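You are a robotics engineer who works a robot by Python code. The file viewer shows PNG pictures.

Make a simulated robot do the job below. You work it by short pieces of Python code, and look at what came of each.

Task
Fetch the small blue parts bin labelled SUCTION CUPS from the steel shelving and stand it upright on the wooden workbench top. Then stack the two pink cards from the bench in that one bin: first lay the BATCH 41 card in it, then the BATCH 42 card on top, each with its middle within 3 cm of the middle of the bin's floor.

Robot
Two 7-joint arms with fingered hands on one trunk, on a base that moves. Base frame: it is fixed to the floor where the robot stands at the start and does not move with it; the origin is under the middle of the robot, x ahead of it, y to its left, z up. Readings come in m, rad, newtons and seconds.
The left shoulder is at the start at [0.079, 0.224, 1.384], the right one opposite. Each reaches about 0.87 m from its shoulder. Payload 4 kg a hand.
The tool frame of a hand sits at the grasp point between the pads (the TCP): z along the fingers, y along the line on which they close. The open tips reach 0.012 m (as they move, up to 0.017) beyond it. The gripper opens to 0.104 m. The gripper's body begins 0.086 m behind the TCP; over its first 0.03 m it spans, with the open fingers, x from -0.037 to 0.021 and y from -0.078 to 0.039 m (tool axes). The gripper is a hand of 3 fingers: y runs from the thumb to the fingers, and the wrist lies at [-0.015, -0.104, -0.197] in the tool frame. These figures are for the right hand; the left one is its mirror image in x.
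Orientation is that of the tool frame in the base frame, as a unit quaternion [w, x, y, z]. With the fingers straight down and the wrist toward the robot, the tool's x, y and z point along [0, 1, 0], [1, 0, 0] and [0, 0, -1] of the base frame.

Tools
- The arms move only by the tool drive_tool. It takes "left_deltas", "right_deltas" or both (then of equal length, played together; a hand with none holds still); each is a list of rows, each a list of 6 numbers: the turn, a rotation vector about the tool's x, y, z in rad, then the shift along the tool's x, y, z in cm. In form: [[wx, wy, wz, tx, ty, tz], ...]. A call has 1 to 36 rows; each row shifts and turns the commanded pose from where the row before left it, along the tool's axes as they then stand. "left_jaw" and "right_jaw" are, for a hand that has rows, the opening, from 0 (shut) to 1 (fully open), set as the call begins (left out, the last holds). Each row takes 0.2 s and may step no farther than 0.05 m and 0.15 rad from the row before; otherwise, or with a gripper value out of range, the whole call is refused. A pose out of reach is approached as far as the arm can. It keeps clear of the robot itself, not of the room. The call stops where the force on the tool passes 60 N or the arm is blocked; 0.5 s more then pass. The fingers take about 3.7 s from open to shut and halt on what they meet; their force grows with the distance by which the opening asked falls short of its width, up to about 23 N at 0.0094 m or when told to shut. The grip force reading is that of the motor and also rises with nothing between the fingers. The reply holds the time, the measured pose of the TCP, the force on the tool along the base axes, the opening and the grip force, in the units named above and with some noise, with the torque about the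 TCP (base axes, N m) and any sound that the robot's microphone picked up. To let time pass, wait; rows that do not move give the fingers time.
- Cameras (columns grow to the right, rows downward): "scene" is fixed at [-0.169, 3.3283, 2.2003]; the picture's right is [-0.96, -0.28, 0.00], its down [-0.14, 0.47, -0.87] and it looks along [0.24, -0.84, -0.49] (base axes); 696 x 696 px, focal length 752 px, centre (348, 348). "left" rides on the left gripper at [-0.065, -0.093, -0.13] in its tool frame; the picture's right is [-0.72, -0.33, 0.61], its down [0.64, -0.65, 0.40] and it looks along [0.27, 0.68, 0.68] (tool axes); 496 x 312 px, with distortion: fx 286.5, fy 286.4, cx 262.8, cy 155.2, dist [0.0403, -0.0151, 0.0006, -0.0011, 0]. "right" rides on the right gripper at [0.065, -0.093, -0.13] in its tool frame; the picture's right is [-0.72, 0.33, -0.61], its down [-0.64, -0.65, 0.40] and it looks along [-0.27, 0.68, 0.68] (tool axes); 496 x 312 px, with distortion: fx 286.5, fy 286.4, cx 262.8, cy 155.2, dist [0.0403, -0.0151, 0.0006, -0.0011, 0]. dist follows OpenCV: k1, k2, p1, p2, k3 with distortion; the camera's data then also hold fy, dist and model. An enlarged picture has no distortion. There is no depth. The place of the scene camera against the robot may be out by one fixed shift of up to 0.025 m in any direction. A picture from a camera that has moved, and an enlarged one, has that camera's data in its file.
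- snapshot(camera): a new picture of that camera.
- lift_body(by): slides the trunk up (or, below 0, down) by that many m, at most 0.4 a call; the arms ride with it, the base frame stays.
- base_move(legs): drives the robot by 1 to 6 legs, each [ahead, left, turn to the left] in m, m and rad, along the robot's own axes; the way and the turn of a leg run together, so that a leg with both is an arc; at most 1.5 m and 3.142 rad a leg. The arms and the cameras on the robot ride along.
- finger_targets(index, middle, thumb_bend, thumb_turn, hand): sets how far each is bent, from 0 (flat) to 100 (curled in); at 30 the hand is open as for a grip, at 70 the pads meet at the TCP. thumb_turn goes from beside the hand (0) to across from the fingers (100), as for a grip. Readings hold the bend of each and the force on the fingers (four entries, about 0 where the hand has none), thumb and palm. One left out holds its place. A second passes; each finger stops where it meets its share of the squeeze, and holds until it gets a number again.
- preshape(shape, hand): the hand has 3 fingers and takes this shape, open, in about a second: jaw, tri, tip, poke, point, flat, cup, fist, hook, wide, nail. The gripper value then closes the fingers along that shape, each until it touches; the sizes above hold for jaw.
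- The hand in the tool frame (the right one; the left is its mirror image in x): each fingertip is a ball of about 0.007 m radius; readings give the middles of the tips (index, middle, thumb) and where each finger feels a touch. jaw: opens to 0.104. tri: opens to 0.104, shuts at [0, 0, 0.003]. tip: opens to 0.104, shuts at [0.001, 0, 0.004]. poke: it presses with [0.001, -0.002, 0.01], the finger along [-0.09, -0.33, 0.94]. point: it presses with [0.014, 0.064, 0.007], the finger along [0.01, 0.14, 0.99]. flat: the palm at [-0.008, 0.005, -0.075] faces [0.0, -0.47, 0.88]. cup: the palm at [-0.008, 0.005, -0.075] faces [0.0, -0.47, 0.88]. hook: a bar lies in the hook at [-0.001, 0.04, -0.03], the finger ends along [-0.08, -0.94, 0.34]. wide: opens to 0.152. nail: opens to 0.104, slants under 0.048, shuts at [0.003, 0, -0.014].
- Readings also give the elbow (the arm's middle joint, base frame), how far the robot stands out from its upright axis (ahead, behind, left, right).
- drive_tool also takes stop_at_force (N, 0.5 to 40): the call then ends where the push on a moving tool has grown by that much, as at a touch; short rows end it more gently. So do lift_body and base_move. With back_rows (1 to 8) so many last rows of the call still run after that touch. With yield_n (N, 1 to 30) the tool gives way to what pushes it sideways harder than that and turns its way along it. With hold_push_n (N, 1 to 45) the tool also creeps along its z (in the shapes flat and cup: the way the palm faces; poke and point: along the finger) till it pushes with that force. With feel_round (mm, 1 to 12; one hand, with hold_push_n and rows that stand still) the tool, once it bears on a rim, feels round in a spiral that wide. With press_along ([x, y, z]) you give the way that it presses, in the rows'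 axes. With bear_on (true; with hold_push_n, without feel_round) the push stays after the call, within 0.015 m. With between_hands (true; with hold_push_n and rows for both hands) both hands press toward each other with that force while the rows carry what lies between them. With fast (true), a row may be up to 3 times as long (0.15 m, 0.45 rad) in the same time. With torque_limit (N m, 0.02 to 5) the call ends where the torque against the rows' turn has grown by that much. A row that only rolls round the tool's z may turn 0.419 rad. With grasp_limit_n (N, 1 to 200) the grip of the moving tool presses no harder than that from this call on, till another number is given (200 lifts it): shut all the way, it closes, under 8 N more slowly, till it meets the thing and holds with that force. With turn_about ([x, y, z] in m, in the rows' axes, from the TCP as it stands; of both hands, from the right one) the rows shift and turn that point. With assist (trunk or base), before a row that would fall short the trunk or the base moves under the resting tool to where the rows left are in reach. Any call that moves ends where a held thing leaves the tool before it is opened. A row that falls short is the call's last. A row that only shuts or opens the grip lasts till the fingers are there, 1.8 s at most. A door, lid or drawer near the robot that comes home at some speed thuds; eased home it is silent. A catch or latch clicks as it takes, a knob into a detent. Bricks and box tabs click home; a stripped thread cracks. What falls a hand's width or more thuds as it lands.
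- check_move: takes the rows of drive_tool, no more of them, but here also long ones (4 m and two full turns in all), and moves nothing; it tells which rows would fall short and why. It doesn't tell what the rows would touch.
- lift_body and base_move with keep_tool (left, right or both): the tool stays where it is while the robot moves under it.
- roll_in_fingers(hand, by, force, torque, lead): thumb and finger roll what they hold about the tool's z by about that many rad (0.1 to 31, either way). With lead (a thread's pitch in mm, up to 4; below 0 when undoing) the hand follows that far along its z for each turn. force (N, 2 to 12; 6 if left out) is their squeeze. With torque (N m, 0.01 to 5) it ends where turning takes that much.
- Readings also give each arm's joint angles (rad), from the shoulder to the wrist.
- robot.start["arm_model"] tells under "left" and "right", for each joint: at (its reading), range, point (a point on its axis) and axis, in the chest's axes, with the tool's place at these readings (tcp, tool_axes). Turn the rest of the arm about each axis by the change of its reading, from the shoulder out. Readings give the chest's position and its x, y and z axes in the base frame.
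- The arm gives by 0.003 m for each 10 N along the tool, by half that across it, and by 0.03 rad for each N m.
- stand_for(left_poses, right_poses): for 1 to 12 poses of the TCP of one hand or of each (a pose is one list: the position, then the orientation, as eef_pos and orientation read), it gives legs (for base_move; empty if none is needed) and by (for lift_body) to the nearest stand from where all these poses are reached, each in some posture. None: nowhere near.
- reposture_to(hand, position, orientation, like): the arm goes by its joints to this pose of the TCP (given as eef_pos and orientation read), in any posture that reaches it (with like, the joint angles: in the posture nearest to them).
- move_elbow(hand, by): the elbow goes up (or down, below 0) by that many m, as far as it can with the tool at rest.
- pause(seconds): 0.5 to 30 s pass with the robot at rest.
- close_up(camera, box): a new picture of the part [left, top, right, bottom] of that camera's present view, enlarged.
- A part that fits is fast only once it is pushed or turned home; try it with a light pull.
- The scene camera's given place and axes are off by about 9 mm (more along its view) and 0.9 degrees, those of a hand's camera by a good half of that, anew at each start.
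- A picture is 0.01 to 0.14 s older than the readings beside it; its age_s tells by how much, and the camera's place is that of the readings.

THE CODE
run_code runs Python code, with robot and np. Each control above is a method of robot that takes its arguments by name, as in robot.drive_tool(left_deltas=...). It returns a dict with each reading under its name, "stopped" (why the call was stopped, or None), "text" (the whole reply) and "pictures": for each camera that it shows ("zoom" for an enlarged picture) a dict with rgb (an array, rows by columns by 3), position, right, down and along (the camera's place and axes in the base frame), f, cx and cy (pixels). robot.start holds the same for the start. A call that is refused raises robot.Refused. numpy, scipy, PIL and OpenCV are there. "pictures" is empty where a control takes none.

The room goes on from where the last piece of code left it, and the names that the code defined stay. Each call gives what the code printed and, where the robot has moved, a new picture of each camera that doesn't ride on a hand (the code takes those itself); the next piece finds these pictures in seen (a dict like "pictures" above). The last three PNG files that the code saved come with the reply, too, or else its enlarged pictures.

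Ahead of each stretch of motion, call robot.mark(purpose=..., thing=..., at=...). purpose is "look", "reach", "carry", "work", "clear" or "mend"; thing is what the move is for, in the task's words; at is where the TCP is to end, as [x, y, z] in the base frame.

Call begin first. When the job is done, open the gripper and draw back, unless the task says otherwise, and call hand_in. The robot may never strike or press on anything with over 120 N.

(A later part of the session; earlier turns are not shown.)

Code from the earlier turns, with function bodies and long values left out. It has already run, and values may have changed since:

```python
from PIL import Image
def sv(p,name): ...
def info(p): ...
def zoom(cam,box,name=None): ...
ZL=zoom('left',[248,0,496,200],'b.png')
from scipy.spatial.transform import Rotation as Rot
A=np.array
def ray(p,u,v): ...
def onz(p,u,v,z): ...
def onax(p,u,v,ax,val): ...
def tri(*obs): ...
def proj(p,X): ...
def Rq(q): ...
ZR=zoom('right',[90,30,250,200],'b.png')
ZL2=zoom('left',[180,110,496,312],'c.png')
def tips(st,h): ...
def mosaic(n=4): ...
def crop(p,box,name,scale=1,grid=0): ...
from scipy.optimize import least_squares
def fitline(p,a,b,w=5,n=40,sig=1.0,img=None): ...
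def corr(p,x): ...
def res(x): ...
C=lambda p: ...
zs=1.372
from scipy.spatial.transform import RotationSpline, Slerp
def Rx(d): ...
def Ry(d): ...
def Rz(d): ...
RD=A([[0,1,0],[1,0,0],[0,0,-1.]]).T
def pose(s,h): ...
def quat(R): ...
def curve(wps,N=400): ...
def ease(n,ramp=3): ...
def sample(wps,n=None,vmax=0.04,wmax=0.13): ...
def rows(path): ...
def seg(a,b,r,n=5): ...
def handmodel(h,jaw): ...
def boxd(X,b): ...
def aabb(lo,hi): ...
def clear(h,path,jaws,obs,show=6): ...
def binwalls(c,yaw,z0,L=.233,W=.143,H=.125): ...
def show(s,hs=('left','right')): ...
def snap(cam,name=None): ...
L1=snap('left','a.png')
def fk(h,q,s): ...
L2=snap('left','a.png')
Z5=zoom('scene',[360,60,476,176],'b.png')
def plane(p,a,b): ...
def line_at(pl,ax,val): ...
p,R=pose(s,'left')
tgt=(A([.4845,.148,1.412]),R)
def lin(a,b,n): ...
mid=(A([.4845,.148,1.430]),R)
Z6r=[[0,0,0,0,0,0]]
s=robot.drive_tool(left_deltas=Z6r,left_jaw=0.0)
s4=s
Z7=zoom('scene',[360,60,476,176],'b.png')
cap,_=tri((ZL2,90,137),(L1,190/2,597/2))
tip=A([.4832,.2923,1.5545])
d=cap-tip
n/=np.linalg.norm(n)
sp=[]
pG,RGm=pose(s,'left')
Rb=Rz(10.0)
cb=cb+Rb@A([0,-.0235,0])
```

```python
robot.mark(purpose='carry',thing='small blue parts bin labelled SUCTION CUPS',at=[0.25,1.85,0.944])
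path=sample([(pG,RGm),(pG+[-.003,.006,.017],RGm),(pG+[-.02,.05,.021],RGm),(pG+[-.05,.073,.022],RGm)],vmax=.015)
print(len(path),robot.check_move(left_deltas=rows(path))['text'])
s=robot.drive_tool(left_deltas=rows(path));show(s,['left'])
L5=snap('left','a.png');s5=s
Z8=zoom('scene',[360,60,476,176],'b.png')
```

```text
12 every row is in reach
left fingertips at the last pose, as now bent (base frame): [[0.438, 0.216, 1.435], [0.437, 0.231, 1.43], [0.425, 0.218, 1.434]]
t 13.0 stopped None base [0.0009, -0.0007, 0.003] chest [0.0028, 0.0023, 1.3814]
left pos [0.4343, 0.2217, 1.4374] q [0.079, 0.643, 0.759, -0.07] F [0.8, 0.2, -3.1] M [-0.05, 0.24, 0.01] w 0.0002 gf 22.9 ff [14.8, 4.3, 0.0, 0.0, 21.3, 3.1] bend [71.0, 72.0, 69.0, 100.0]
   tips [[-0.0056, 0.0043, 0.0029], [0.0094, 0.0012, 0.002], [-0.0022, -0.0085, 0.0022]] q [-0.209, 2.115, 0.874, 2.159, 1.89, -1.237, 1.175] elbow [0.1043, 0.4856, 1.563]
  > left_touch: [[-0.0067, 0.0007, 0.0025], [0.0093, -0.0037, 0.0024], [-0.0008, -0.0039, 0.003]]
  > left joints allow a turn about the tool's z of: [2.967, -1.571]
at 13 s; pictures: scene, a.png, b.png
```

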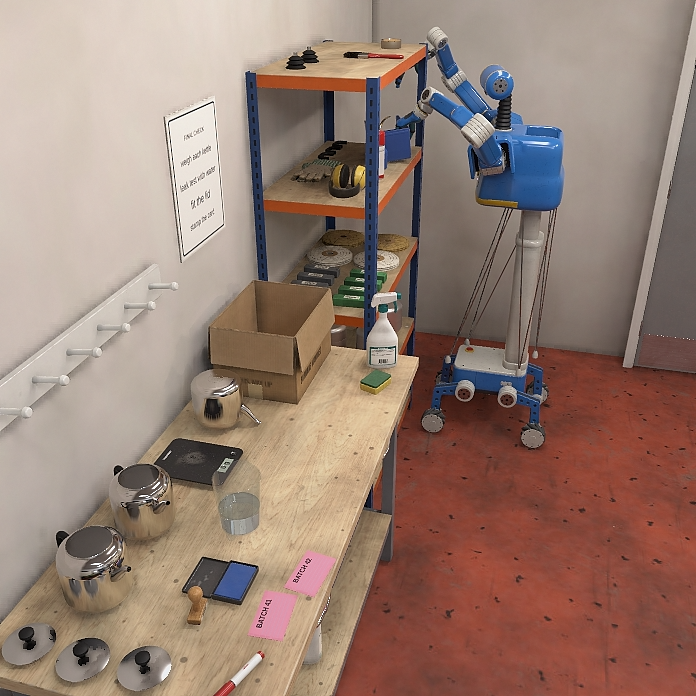

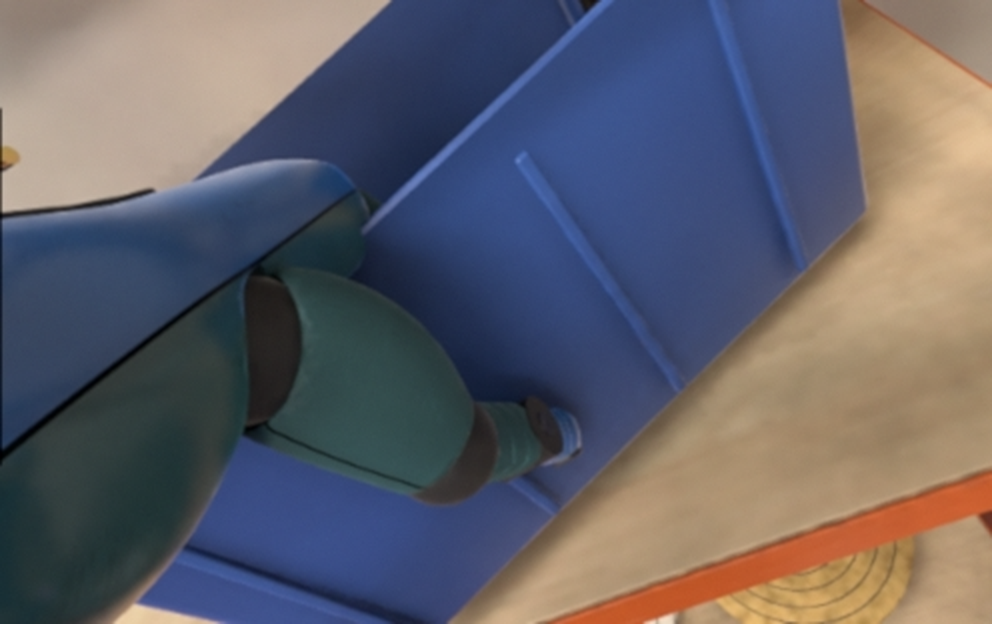

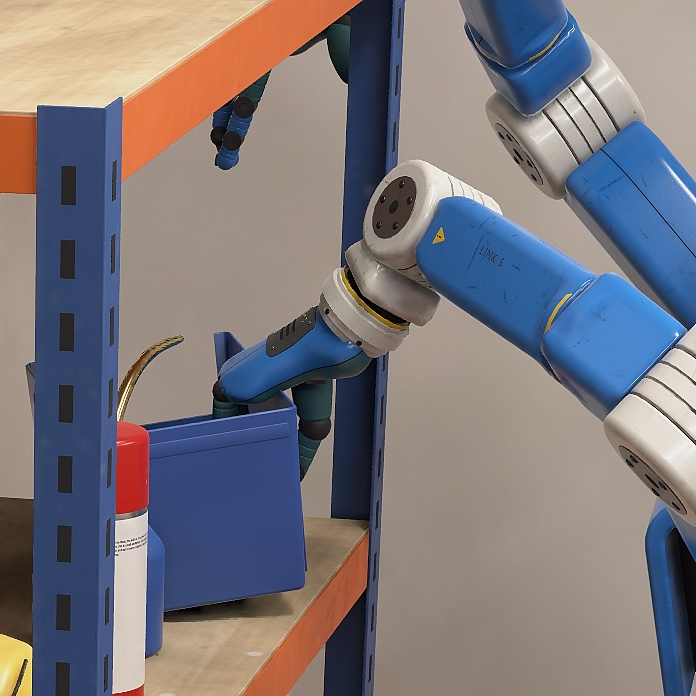

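```python
def binpts(d):
    W,L,H,rs,rt,rb,ro,hl=d
    P={}
    for i,y in enumerate((1.5,.5,-.5,-1.5)):
        P[f'r{i+1}t']=A([-W/2-ro,y*rs,rt]);P[f'r{i+1}b']=A([-W/2-ro,y*rs,rb])
    for a,an in((-1,'n'),(1,'f')):
        for b,bn in((1,'B'),(-1,'F')):
            P[an+bn+'t']=A([a*W/2,b*L/2,H]);P[an+bn+'b']=A([a*(W/2-.001),b*(L/2-.001),0.001])
    P['low']=A([W/2-.003,-L/2+.002,hl])
    return P
h2=lambda u,v:(u/2,v/2)
obs0=[(ZL,'r1t',(222,202)),(ZL,'r1b',(271,253)),(ZL,'r2t',(279,143)),(ZL,'r2b',(316,207)),(ZL,'r3t',(336,82)),(ZL,'r3b',(364,157)),(ZL,'r4t',(397,16)),(ZL,'r4b',(415,106)),
 (ZL,'nBb',(258,264)),(ZL,'nBt',(198,210)),(ZL,'fBt',(112,137)),(ZL,'nFb',(441,80)),
 (L1,'r2t',h2(599,465)),(L1,'r3t',h2(748,378)),(L1,'r4t',h2(911,283)),(L1,'r2b',h2(706,578)),(L1,'r3b',h2(824,516)),(L1,'r4b',h2(953,448)),(L1,'fFt',h2(763,73)),(L1,'low',h2(801,168)),
 (L2,'r3t',h2(618,279)),(L2,'r4t',h2(853,128)),(L2,'r3b',h2(714,446)),(L2,'r4b',h2(865,359)),(L2,'r1t',h2(216,537)),(L2,'r1b',h2(450,602)),(L2,'nFb',h2(950,309)),(L2,'low',h2(707,11)),
 (C(Z5),'nBt',(223,407)),(C(Z5),'nBb',(218,585)),(C(Z5),'fBt',(11,402)),(C(Z5),'fBb',(16,581)),(C(Z5),'nFt',(243,338)),(ZR,'fFt',(285,86)),(ZR,'nFt',(172,258))]
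def binres(obs,d,x):
    P=binpts(d);R=Rot.from_rotvec(x[3:6]).as_matrix();out=[]
    for p,k,uv in obs:
        X=x[:3]+R@P[k];out+=list((proj(p,X)-uv)/p['f']*np.linalg.norm(X-p['position'])*1000)
    return A(out)
d0=A([.143,.233,.125,.0587,.107,.005,.002,.06])
so=least_squares(lambda v:binres(obs0,v[6:],v[:6]),np.r_[cb,0,0,.17,d0],loss='soft_l1');print(so.x,np.abs(so.fun).max(),so.fun.std());BD=so.x[6:];XB0=so.x[:6]
obs5=[(L5,'r3t',h2(521,154)),(L5,'r3b',h2(680,390)),(L5,'r4b',h2(801,268)),(L5,'r2b',h2(556,514)),(L5,'nFb',h2(866,212)),(C(Z8),'nBt',(296,406)),(C(Z8),'nBb',(304,587)),(C(Z8),'nFt',(228,332)),(C(Z8),'fFt',(26,364))]
so=least_squares(lambda v:binres(obs5,BD,v),XB0);XB5=so.x;print(so.x,so.fun)
def report(x):
    R=Rot.from_rotvec(x[3:6]);print('yaw,pitch,roll',R.as_euler('ZYX',degrees=True))
    for k,v in binpts(BD).items():
        if k[0] in'nf':print(k,x[:3]+R.apply(v))
report(XB0);report(XB5)
```

```text
[ 0.5509  0.1453  1.3768  0.0075 -0.0061  0.149   0.1398  0.2391  0.1235  0.0585  0.1048 -0.0009 -0.0041  0.0663] 13.922620388906461 3.914284156997249
[ 0.4952  0.2317  1.388  -0.0257  0.1291  0.406 ] [-0.1137  0.1959 -1.0356 -1.4453 -1.4177  1.3112 -0.5286 -3.5305  0.7181 -0.5789 -1.3219  0.3892  3.4531  0.4352 -2.1193  0.3621  4.8897  0.5784]
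yaw,pitch,roll [ 8.5333 -0.3801  0.4011]
nBt [0.4633 0.2522 1.5007]
nBb [0.4652 0.2523 1.3782]
nFt [0.4988 0.0157 1.499 ]
nFb [0.5003 0.0178 1.3765]
fBt [0.6016 0.2729 1.5016]
fBb [0.6015 0.2728 1.3791]
fFt [0.6371 0.0365 1.5   ]
fFb [0.6367 0.0383 1.3775]
yaw,pitch,roll [23.2964  7.4913  0.0533]
nBt [0.3991 0.3204 1.5197]
nBb [0.3857 0.3136 1.3981]
nFt [0.4937 0.1008 1.5194]
nFb [0.4795 0.0959 1.3978]
fBt [0.5265 0.3752 1.5014]
fBb [0.5112 0.3677 1.3801]
fFt [0.621  0.1556 1.5012]
fFb [0.605  0.1499 1.3799]
at 13 s; pictures: none, as the robot has not moved
```

```python
so=least_squares(lambda v:binres(obs0,v[6:],v[:6]),np.r_[cb,0,0,.17,d0],x_scale=0.01)
for o,r_ in zip(obs0,so.fun.reshape(-1,2)):
    if np.abs(r_).max()>2.5: print(o[1],o[2],r_)
so=least_squares(lambda v:binres(obs0,v[6:],v[:6]),so.x,loss='soft_l1',x_scale=0.01);print(so.x,so.fun.std(),so.status);BD=so.x[6:];XB0=so.x[:6]
so=least_squares(lambda v:binres(obs5,BD,v),XB0);XB5=so.x;print(so.fun)
report(XB0);report(XB5)
a=Z7['rgb'][300:696,0:348];b=Z8['rgb'][300:696,0:348]
Image.fromarray(np.hstack([a,b])).resize((1392,792),Image.LANCZOS).save('a.png')
snap('right','b.png');
```

```text
r1t (222, 202) [ 2.0186 -3.3778]
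r3t (336, 82) [ 2.6218 -1.9913]
r3b (364, 157) [2.554  0.7037]
r4t (397, 16) [ 3.8983 -0.3804]
r4b (415, 106) [3.0367 1.3359]
nBb (258, 264) [-8.7739  9.783 ]
nBt (198, 210) [-7.1921  4.7276]
fBt (112, 137) [-6.5746  5.3884]
nFb (441, 80) [6.0219 0.1191]
r2t (299.5, 232.5) [ 2.8773 -2.4404]
r4t (455.5, 141.5) [ 2.6809 -0.0854]
r2b (353.0, 289.0) [ 1.6791 -2.766 ]
low (400.5, 84.0) [-5.7347  2.9272]
r3b (357.0, 223.0) [ 1.9357 -2.6821]
r1t (108.0, 268.5) [ 4.6518 -6.2894]
r1b (225.0, 301.0) [ 1.5168 -5.3298]
low (353.5, 5.5) [-4.8657  0.253 ]
nBt (223, 407) [-3.0522 -1.3149]
nBb (218, 585) [-4.8739 -0.3449]
fBt (11, 402) [ 4.5517 -2.1795]
fFt (285, 86) [-8.1046 -2.7732]
nFt (172, 258) [-8.7387 -3.5403]
[ 0.5509  0.1453  1.3768  0.0075 -0.0061  0.149   0.1398  0.2391  0.1235  0.0585  0.1048 -0.0009 -0.0041  0.0663] 3.9142790053273044 2
[-0.1137  0.1959 -1.0356 -1.4453 -1.4177  1.3112 -0.5285 -3.5304  0.7181 -0.5789 -1.322   0.3892  3.4531  0.4351 -2.1193  0.3621  4.8898  0.5784]
yaw,pitch,roll [ 8.5333 -0.3801  0.4011]
nBt [0.4633 0.2522 1.5007]
nBb [0.4652 0.2523 1.3782]
nFt [0.4988 0.0157 1.499 ]
nFb [0.5003 0.0178 1.3765]
fBt [0.6016 0.2729 1.5016]
fBb [0.6015 0.2728 1.3791]
fFt [0.6371 0.0365 1.5   ]
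fFb [0.6367 0.0383 1.3775]
yaw,pitch,roll [23.2964  7.4913  0.0533]
nBt [0.3991 0.3204 1.5197]
nBb [0.3857 0.3136 1.3981]
nFt [0.4937 0.1008 1.5194]
nFb [0.4795 0.0959 1.3978]
fBt [0.5265 0.3752 1.5014]
fBb [0.5112 0.3677 1.3801]
fFt [0.621  0.1556 1.5012]
fFb [0.605  0.1499 1.3799]
at 13 s; pictures: a.png, b.png
```

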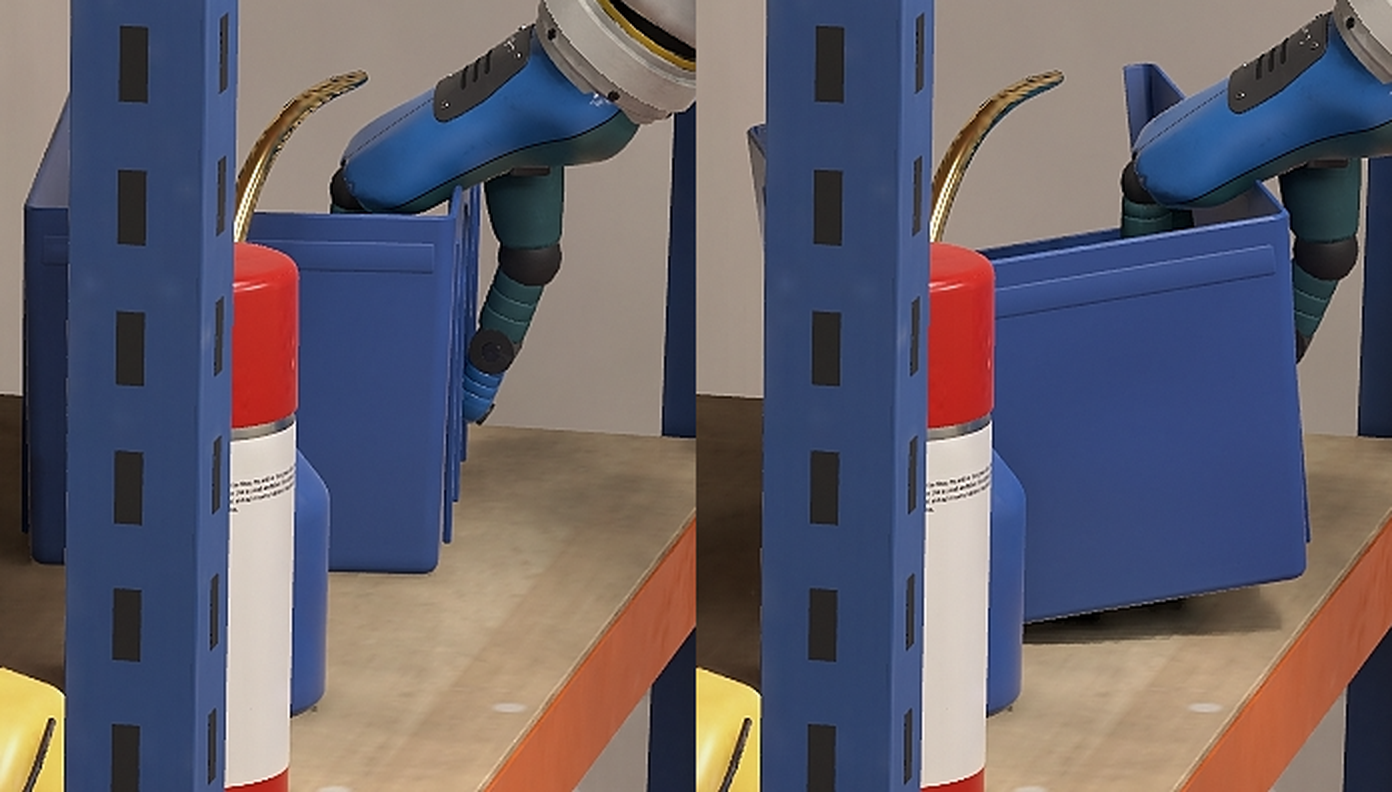

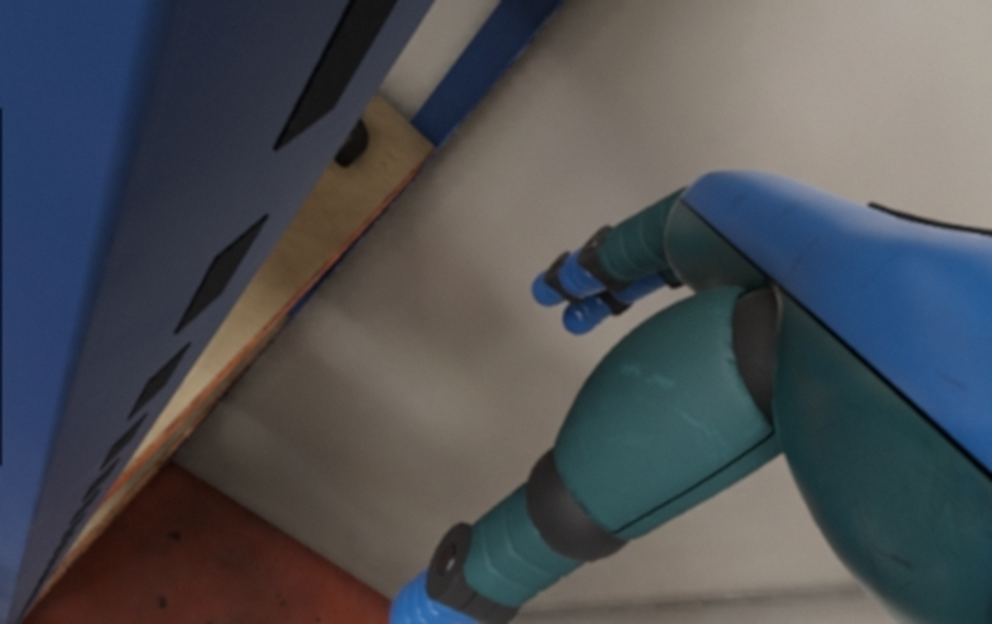

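```python
def binpts(d):
    W,L,H,rs,rt,rb,ro,hl,ry=d
    P={}
    for i,y in enumerate((1.5,.5,-.5,-1.5)):
        P[f'r{i+1}t']=A([-W/2-ro,y*rs+ry,rt]);P[f'r{i+1}b']=A([-W/2-ro,y*rs+ry,rb])
    for a,an in((-1,'n'),(1,'f')):
        for b,bn in((1,'B'),(-1,'F')):
            P[an+bn+'t']=A([a*W/2,b*L/2,H]);P[an+bn+'b']=A([a*(W/2-.001),b*(L/2-.001),0.001])
    P['low']=A([W/2-.003,-L/2+.002,hl])
    return P
so=least_squares(lambda v:binres(obs0,v[6:],v[:6]),np.r_[cb,0,0,.17,d0,0.01],loss='soft_l1',x_scale=0.01);print(so.x,so.fun.std(),abs(so.fun).max());BD=so.x[6:];XB0=so.x[:6]
so=least_squares(lambda v:binres(obs5,BD,v),XB0);XB5=so.x;print(so.fun)
report(XB0);report(XB5)
p,R=pose(s5,'left')
for X,ss in((XB0,s4),(XB5,s5)):
    p,R=pose(ss,'left')
    for y in (-.01,.01,.03,.05,.07):
        print(y,R.T@(X[:3]+Rot.from_rotvec(X[3:]).apply([-BD[0]/2+.002,y,BD[2]])-p))
    print('TCP in bin',Rot.from_rotvec(X[3:]).inv().apply(p-X[:3]))
```

```text
[ 0.5544  0.1367  1.373   0.0068  0.0001  0.1571  0.142   0.2311  0.1249  0.0585  0.1087  0.0046 -0.0017  0.0659  0.0103] 2.273173572610693 12.294107839749904
[ 0.4842  1.7816 -1.5741 -0.5476 -2.1287  1.3278 -1.2444 -1.4288  3.2096 -2.3734 -0.4275 -0.7413  1.9207  0.6269 -2.5871  1.6546  2.48   -0.3977]
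yaw,pitch,roll [ 8.9995 -0.0236  0.3861]
nBt [0.4663 0.2389 1.4986]
nBb [0.4674 0.2389 1.3747]
nFt [0.5025 0.0106 1.4971]
nFb [0.5032 0.0126 1.3732]
fBt [0.6065 0.2611 1.4987]
fBb [0.6056 0.2608 1.3748]
fFt [0.6427 0.0328 1.4971]
fFb [0.6415 0.0345 1.3732]
yaw,pitch,roll [24.066   6.3407  0.1428]
nBt [0.4009 0.307  1.5178]
nBb [0.3896 0.3012 1.3945]
nFt [0.4951 0.0959 1.5172]
nFb [0.483  0.0919 1.3939]
fBt [0.5297 0.3645 1.5021]
fBb [0.5166 0.3579 1.379 ]
fFt [0.6239 0.1534 1.5015]
fFb [0.61   0.1486 1.3785]
-0.01 [-0.0491 -0.0015 -0.0745]
0.01 [-0.0295 -0.0013 -0.0787]
0.03 [-0.01   -0.0012 -0.083 ]
0.05 [ 0.0096 -0.001  -0.0872]
0.07 [ 0.0291 -0.0009 -0.0914]
TCP in bin [-0.0679  0.0223  0.0417]
-0.01 [-0.0475  0.0143 -0.0715]
0.01 [-0.0286  0.0092 -0.0756]
0.03 [-0.0096  0.0042 -0.0797]
0.05 [ 0.0093 -0.0009 -0.0838]
0.07 [ 0.0282 -0.0059 -0.0879]
TCP in bin [-0.0664  0.0239  0.0448]
at 13 s; pictures: none, as the robot has not moved
```

```python
p,R=pose(s5,'left');Rb5=Rot.from_rotvec(XB5[3:]).as_matrix()
HB=(Rb5.T@(p-XB5[:3]),Rb5.T@R)   # hand in bin frame
def hand_for_bin(c,Rb): return (A(c)+Rb@HB[0],Rb@HB[1])
RU=A([[0,-1,0],[0,0,-1],[1,0,0.]]).T  # palm-up, z ahead
print(np.linalg.det(RU))
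def P7(w): return list(map(float,np.r_[w[0],quat(w[1])]))
for by in (1.84,1.88):
    Lp=[hand_for_bin([.30,by,.9],Rz(0)),(A([.30,2.265,.91]),RD),(A([.22,2.265,.91]),RD),(A([.22,2.127,.91]),RD)]
    Rp=[(A([.177,2.265,.9]),RU),(A([.13,2.265,.9]),RU),(A([.177,2.127,.9]),RU),(A([.315,by,.96]),Ry(68)@RU),(A([.30,by,1.11]),Ry(60)@RU)]
    r=robot.stand_for(left_poses=[P7(w) for w in Lp],right_poses=[P7(w) for w in Rp]);print(by,r['text'])
    r=robot.stand_for(right_poses=[P7(w) for w in Rp]);print(by,r['text'])
for h in('left','right'):
    pts=A(robot.start['arm_model'][h]['point']);print(np.linalg.norm(pts[3]-pts[1]),np.linalg.norm(pts[5]-pts[3]))
```

```text
1.0
1.84 legs: None
by: None
1.84 legs: None
by: None
1.88 legs: None
by: None
1.88 legs: None
by: None
0.3213728831124369 0.3213550373029805
0.3213892810907047 0.3214037025300114
at 13 s; pictures: scene
```

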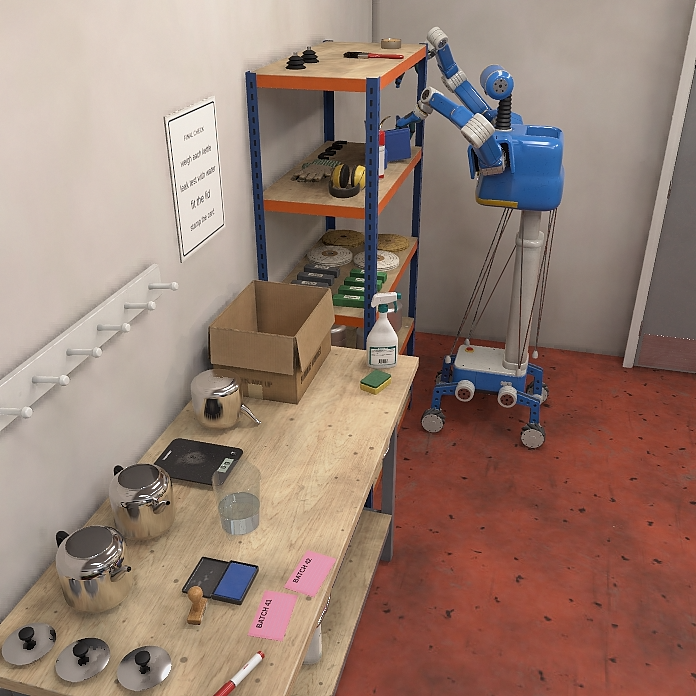

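```python
def poses(by,byaw=0):
    Lp=[hand_for_bin([.30,by,.9],Rz(byaw)),(A([.30,2.265,.91]),RD),(A([.22,2.265,.91]),RD),(A([.22,2.127,.91]),RD)]
    Rp=[(A([.177,2.265,.9]),RU),(A([.13,2.265,.9]),RU),(A([.177,2.127,.9]),RU),(A([.315,by,.96]),Rz(byaw)@Ry(68)@RU),(A([.30,by,1.11]),Rz(byaw)@Ry(60)@RU)]
    return Lp,Rp
for b in ([-.3,2.1,-.1],[-.3,2.15,-.15],[-.3,2.2,-.15],[-.3,2.25,-.15],[-.26,2.2,-.05]):
    Lp,Rp=poses(1.87)
    out=[]
    for w in Lp: r=robot.stand_for(left_poses=[P7((w[0]-b,w[1]))]);out.append(('L',r['legs'],r['by']))
    for w in Rp: r=robot.stand_for(right_poses=[P7((w[0]-b,w[1]))]);out.append(('R',r['legs'],r['by']))
    print(b,out)
def fake(b): return {'chest axes':np.eye(3),'chest position':A([b[0]+.003,b[1],1.38+b[2]])}
def ik(h,w,q0,sb,wq=0.02):
    rg=A(robot.start['arm_model'][h]['range'])
    def f(q):
        p,R,pts,ax=fk(h,q,sb);return np.r_[(p-w[0])*10,Rot.from_matrix(R@w[1].T).as_rotvec()*3,(q-q0)*wq]
    so=least_squares(f,np.clip(q0,rg[:,0]+1e-3,rg[:,1]-1e-3),bounds=(rg[:,0],rg[:,1]),max_nfev=60)
    return so.x,np.linalg.norm(so.fun[:6])
b=[-.3,2.18,-.15]
rng=np.random.default_rng(0)
rg=A(robot.start['arm_model']['right']['range'])
for w in (Rp[0],Rp[3]):
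    print('--')
    for i in range(10):
        q,e_=ik('right',w,rng.uniform(rg[:,0],rg[:,1]),fake(b),0.003)
        if e_<.01: print(q,fk('right',q,fake(b))[2][3]-[b[0],b[1],0])
```

```text
[-0.3, 2.1, -0.1] [('L', [], -0.1), ('L', [], 0.0), ('L', [], 0.0), ('L', [], 0.0), ('R', [], -0.1), ('R', [], -0.1), ('R', [], 0.0), ('R', [[0.075, 0.0, 0.0]], 0.0), ('R', [], 0.0)]
[-0.3, 2.15, -0.15] [('L', [[0.075, 0.0, 0.0]], 0.0), ('L', [], 0.0), ('L', [], 0.0), ('L', [], 0.0), ('R', [], 0.0), ('R', [], 0.0), ('R', [], 0.0), ('R', [[0.075, 0.0, 0.0]], 0.0), ('R', [], 0.0)]
[-0.3, 2.2, -0.15] [('L', [[0.075, -0.075, 0.0]], 0.0), ('L', [], 0.0), ('L', [], 0.0), ('L', [], 0.0), ('R', [], 0.0), ('R', [], 0.0), ('R', [], 0.0), ('R', [[0.075, 0.0, 0.0]], 0.0), ('R', [], 0.0)]
[-0.3, 2.25, -0.15] [('L', [[0.0, -0.15, 0.0]], 0.0), ('L', [], 0.0), ('L', [], 0.0), ('L', [], 0.0), ('R', [], 0.0), ('R', [], 0.0), ('R', [], 0.0), ('R', [[0.075, 0.0, 0.0]], 0.0), ('R', [[0.075, 0.0, 0.0]], 0.0)]
[-0.26, 2.2, -0.05] [('L', [[0.075, -0.075, 0.0]], 0.0), ('L', [], 0.0), ('L', [], 0.0), ('L', [], 0.0), ('R', [], 0.0), ('R', [], 0.0), ('R', [], 0.0), ('R', [[0.075, 0.0, 0.0]], 0.0), ('R', [], 0.0)]
--
[ 1.9279 -0.1634 -2.1991  1.7846 -2.3044  1.2841  2.7448] [ 0.3541 -0.037   1.2855]
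[ 1.2396  0.1541 -1.7606  1.8042 -2.8623  1.703   2.1007] [ 0.3839 -0.1812  1.1201]
--
[ 1.317   1.0054 -1.3942  1.2402 -1.3698  1.6056  0.4792] [ 0.3464 -0.4163  1.2424]
[ 1.1582  0.9605 -1.0999  1.2366 -1.5556  1.7448  0.4941] [ 0.3417 -0.418   1.2035]
[ 1.7707 -0.1094  2.2379  1.2325  1.2292  1.4917 -0.7195] [ 0.3915 -0.1055  1.2639]
[ 1.7887 -0.0947  2.2771  1.2316  1.1969  1.4702 -0.7113] [ 0.392  -0.1076  1.27  ]
[ 0.9368  0.7827 -0.6017  1.2255  1.1998 -2.0071 -2.6977] [ 0.3369 -0.3962  1.1328]
[ 1.8648  0.8216 -2.4575  1.2275 -0.5965  1.1761  0.1932] [ 0.3716 -0.337   1.357 ]
[ 1.2406 -0.2022  1.255   1.239   1.9548  2.0071 -0.7084] [ 0.3718 -0.1243  1.124 ]
at 13 s; pictures: scene
```

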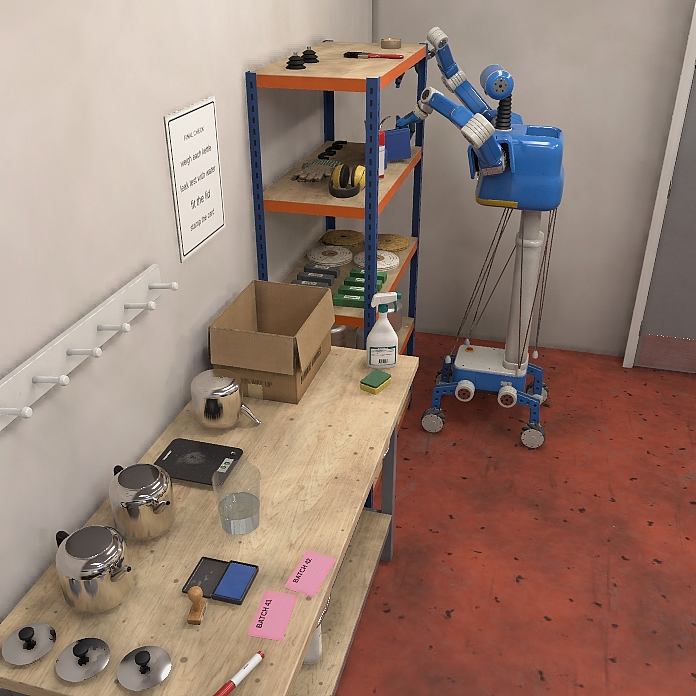

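```python
pr,Rr=pose(s5,'right')
ax=A([0,0.6046,0.7965]) # hand axis in tool frame
q=A(s5['right_joint angles']);q2=q.copy();q2[6]+=0.5
print(Rot.from_matrix(fk('right',q,s5)[1].T@fk('right',q2,s5)[1]).as_rotvec())
def rollpath(a,b,sign,n=6,wr=A([-.015,-.104,-.197])):
    # wrist goes straight, hand rolls half a turn about its own axis on the way
    Rf=Rot.from_rotvec(ax*sign*np.pi).as_matrix()
    sl=Slerp([0,1],Rot.from_matrix([a[1],b[1]@Rf.T]));out=[]
    w0=a[0]+a[1]@wr;w1=b[0]+b[1]@wr
    for t in np.linspace(0,1,n+1):
        R=sl(t).as_matrix()@Rot.from_rotvec(ax*sign*np.pi*t).as_matrix()
        out.append((w0+(w1-w0)*t-R@wr,R))
    return out
for b in ([-.28,2.15,-.1],[-.28,2.25,-.1],[-.28,2.3,-.1],[-.26,2.28,0],[-.24,2.25,0],[-.28,2.28,-.2],[-.24,2.1,-.15]):
    by=1.87
    W=[(A([.13,2.265,.9]),RU),(A([.177,2.265,.9]),RU),(A([.15,2.15,1.05]),Ry(10)@RU),(A([.28,by,1.11]),Ry(60)@RU),(A([.31,by,.96]),Ry(68)@RU),(A([.28,by,1.08]),Ry(60)@RU),(A([.12,2.05,1.0]),Ry(20)@RU),(A([.13,2.127,.9]),RU),(A([.177,2.127,.9]),RU),(A([.15,2.05,1.05]),Ry(10)@RU),(A([.28,by,1.11]),Ry(60)@RU),(A([.31,by,.96]),Ry(68)@RU)]
    W=[(w[0]-b,w[1]) for w in W]
    ready=(A([.36,-.22,1.12-b[2]]),Ry(20)@RU)
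    pth=rollpath((pr,Rr),ready,1)+W
    print(b,robot.check_move(right_deltas=rows(pth))['text'])
```

```text
[0.     0.3009 0.3993]
[-0.28, 2.15, -0.1] right hand would fall short: row 4, 5, 6, 7, 8, 9, 10, 13, 16, 17 (row 4: joint 4, 6 at its end (1 is at the shoulder); short by 0.033 m and 0.244 rad; another posture of the arm reaches the last pose; with assist the robot looks for a place from which the rows are in reach)
right fingertips at the last pose, as now bent (base frame): [[0.536, -0.287, 1.037], [0.535, -0.27, 1.036], [0.644, -0.281, 1.082]]
[-0.28, 2.25, -0.1] right hand would fall short: row 4, 5, 6, 7, 8, 9, 10, 13, 14, 15, 16, 17 (row 4: joint 4, 6 at its end (1 is at the shoulder); short by 0.033 m and 0.244 rad; another posture of the arm reaches the last pose; with assist the robot looks for a place from which the rows are in reach)
right fingertips at the last pose, as now bent (base frame): [[0.536, -0.387, 1.037], [0.535, -0.37, 1.036], [0.644, -0.381, 1.082]]
[-0.28, 2.3, -0.1] right hand would fall short: row 4, 5, 6, 7, 8, 9, 10, 13, 14, 15, 16, 17 (row 4: joint 4, 6 at its end (1 is at the shoulder); short by 0.033 m and 0.244 rad; another posture of the arm reaches the last pose; with assist the robot looks for a place from which the rows are in reach)
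right fingertips at the last pose, as now bent (base frame): [[0.536, -0.437, 1.037], [0.535, -0.42, 1.036], [0.644, -0.431, 1.082]]
[-0.26, 2.28, 0] right hand would fall short: row 4, 5, 6, 7, 8, 9, 10, 13, 14, 15, 16 (row 4: joint 4, 6 at its end (1 is at the shoulder); short by 0.079 m and 0.471 rad; another posture of the arm reaches the last pose; with assist the robot looks for a place from which the rows are in reach)
right fingertips at the last pose, as now bent (base frame): [[0.516, -0.417, 0.937], [0.515, -0.4, 0.935], [0.624, -0.411, 0.981]]
[-0.24, 2.25, 0] right hand would fall short: row 4, 5, 6, 7, 8, 9, 10, 13, 14, 15, 16, 17 (row 4: joint 4, 6 at its end (1 is at the shoulder); short by 0.079 m and 0.471 rad; another posture of the arm reaches the last pose; with assist the robot looks for a place from which the rows are in reach)
right fingertips at the last pose, as now bent (base frame): [[0.496, -0.387, 0.937], [0.495, -0.37, 0.935], [0.604, -0.381, 0.982]]
[-0.28, 2.28, -0.2] right hand would fall short: row 5, 6, 7, 8, 9, 10, 13, 14, 15, 16, 17 (row 5: joint 4 at its end (1 is at the shoulder); short by 0.056 m and 0.436 rad; another posture of the arm reaches the last pose; with assist the robot looks for a place from which the rows are in reach)
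right fingertips at the last pose, as now bent (base frame): [[0.536, -0.417, 1.137], [0.535, -0.4, 1.135], [0.644, -0.411, 1.182]]
[-0.24, 2.1, -0.15] right hand would fall short: row 4, 5, 6, 7, 8, 9, 10, 13, 14, 16, 17, 18 (row 4: joint 4 at its end (1 is at the shoulder); short by 0.013 m and 0.105 rad; another posture of the arm reaches the last pose; with assist the robot looks for a place from which the rows are in reach)
right fingertips at the last pose, as now bent (base frame): [[0.496, -0.237, 1.087], [0.495, -0.22, 1.086], [0.604, -0.231, 1.132]]
at 13 s; pictures: scene
```

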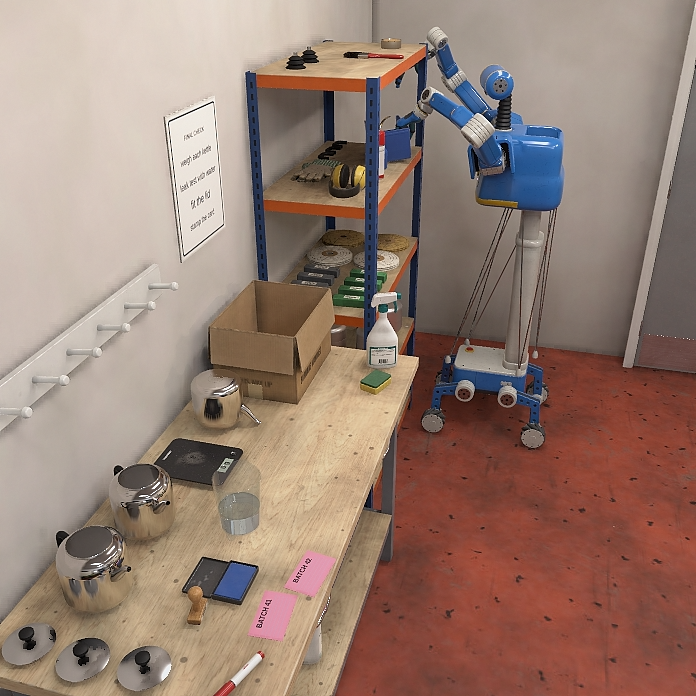

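```python
def jpath(h,q0,q1,sb,a,b,n=8):
    # joint-space line, its ends bent onto poses a and b
    out=[];pa,Ra=fk(h,q0,sb)[:2];pb,Rb=fk(h,q1,sb)[:2]
    for t in np.linspace(0,1,n+1):
        p,R=fk(h,q0+(q1-q0)*t,sb)[:2]
        dp=(a[0]-pa)*(1-t)+(b[0]-pb)*t
        dr=Rot.from_matrix(a[1]@Ra.T).as_rotvec()*(1-t)+Rot.from_matrix(b[1]@Rb.T).as_rotvec()*t
        out.append((p+dp,Rot.from_matrix(Rot.from_rotvec(dr).as_matrix()@R).as_matrix()))
    return out
qr=A(s5['right_joint angles'])
for b in ([-.28,2.15,-.1],[-.28,2.25,-.1],[-.28,2.3,-.1],[-.26,2.28,0],[-.24,2.25,0],[-.28,2.28,-.2],[-.24,2.1,-.1],[-.22,2.2,0]):
    by=1.87
    W=[(A([.13,2.265,.9]),RU),(A([.177,2.265,.9]),RU),(A([.19,2.15,1.02]),Ry(20)@RU),(A([.28,by,1.11]),Ry(60)@RU),(A([.31,by,.96]),Ry(68)@RU),(A([.28,by,1.08]),Ry(60)@RU),(A([.16,2.07,0.98]),Ry(30)@RU),(A([.13,2.127,.9]),RU),(A([.177,2.127,.9]),RU),(A([.19,2.08,1.02]),Ry(30)@RU),(A([.28,by,1.11]),Ry(60)@RU),(A([.31,by,.96]),Ry(68)@RU)]
    W=[(w[0]-b,w[1]) for w in W]
    ready=(A([.40,-.15,.98-b[2]]),Ry(20)@RU)
    q1,e_=ik('right',ready,A([1.2,.6,-1.8,2.0,-1.5,1.2,1.5]),s5,0.01)
    pth=jpath('right',qr,q1,s5,(pr,Rr),ready)+W
    print(b,q1,e_,fk('right',q1,s5)[2][3],robot.check_move(right_deltas=rows(pth))['text'].split('\n')[0])
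print(A([w[0] for w in pth[:9]]))
```

```text
[-0.28, 2.15, -0.1] [ 2.0527  0.3506 -2.5442  2.5133 -2.7441  1.0791  3.002 ] 0.09823392702366834 [ 0.3843 -0.1769  1.5316] right hand would fall short: row 8 (row 8: joint 3, 4, 7 at its end (1 is at the shoulder); short by 0.04 m and 0.157 rad; another posture of the arm reaches the last pose; with assist the robot looks for a place from which the rows are in reach)
[-0.28, 2.25, -0.1] [ 2.0527  0.3506 -2.5442  2.5133 -2.7441  1.0791  3.002 ] 0.09823392702366834 [ 0.3843 -0.1769  1.5316] right hand would fall short: row 8 (row 8: joint 3, 4, 7 at its end (1 is at the shoulder); short by 0.04 m and 0.157 rad; another posture of the arm reaches the last pose; with assist the robot looks for a place from which the rows are in reach)
[-0.28, 2.3, -0.1] [ 2.0527  0.3506 -2.5442  2.5133 -2.7441  1.0791  3.002 ] 0.09823392702366834 [ 0.3843 -0.1769  1.5316] right hand would fall short: row 8, 16, 17, 18 (row 8: joint 3, 4, 7 at its end (1 is at the shoulder); short by 0.04 m and 0.157 rad; another posture of the arm reaches the last pose; with assist the robot looks for a place from which the rows are in reach)
[-0.26, 2.28, 0] [ 1.6974  0.3143 -2.5647  2.3049 -2.8623  1.2154  2.9389] 0.002377725267849583 [ 0.4118 -0.2012  1.4155] right hand would fall short: row 16, 17, 18 (row 16: joint 5 at its end (1 is at the shoulder); short by 0.093 m and 0.454 rad; another posture of the arm reaches the last pose; with assist the robot looks for a place from which the rows are in reach)
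[-0.24, 2.25, 0] [ 1.6974  0.3143 -2.5647  2.3049 -2.8623  1.2154  2.9389] 0.002377725267849583 [ 0.4118 -0.2012  1.4155] right hand would fall short: row 16, 17, 18 (row 16: joint 5 at its end (1 is at the shoulder); short by 0.091 m and 0.454 rad; another posture of the arm reaches the last pose; with assist the robot looks for a place from which the rows are in reach)
[-0.28, 2.28, -0.2] [ 2.5912  0.2957 -2.5656  2.5133 -2.4908  0.535   3.002 ] 0.4997380329008638 [ 0.2703 -0.1189  1.6613] right hand would fall short: row 7, 8, 9, 15, 16, 17, 18 (row 7: joint 4, 5, 6 at its end (1 is at the shoulder); short by 0.037 m and 0.14 rad; another posture of the arm reaches the last pose; with assist the robot looks for a place from which the rows are in reach)
[-0.24, 2.1, -0.1] [ 2.0527  0.3506 -2.5442  2.5133 -2.7441  1.0791  3.002 ] 0.09823392702366834 [ 0.3843 -0.1769  1.5316] right hand would fall short: row 8 (row 8: joint 3, 4, 7 at its end (1 is at the shoulder); short by 0.04 m and 0.157 rad; another posture of the arm reaches the last pose; with assist the robot looks for a place from which the rows are in reach)
[-0.22, 2.2, 0] [ 1.6974  0.3143 -2.5647  2.3049 -2.8623  1.2154  2.9389] 0.002377725267849583 [ 0.4118 -0.2012  1.4155] every row is in reach
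[[ 0.4724 -0.0628  1.6125]
 [ 0.5386 -0.0246  1.5327]
 [ 0.5895 -0.0029  1.4499]
 [ 0.6164  0.0067  1.3672]
 [ 0.6165  0.0058  1.2844]
 [ 0.5913 -0.0082  1.2009]
 [ 0.5451 -0.0386  1.1186]
 [ 0.4809 -0.0865  1.0421]
 [ 0.4    -0.15    0.98  ]]
at 13 s; pictures: scene
```

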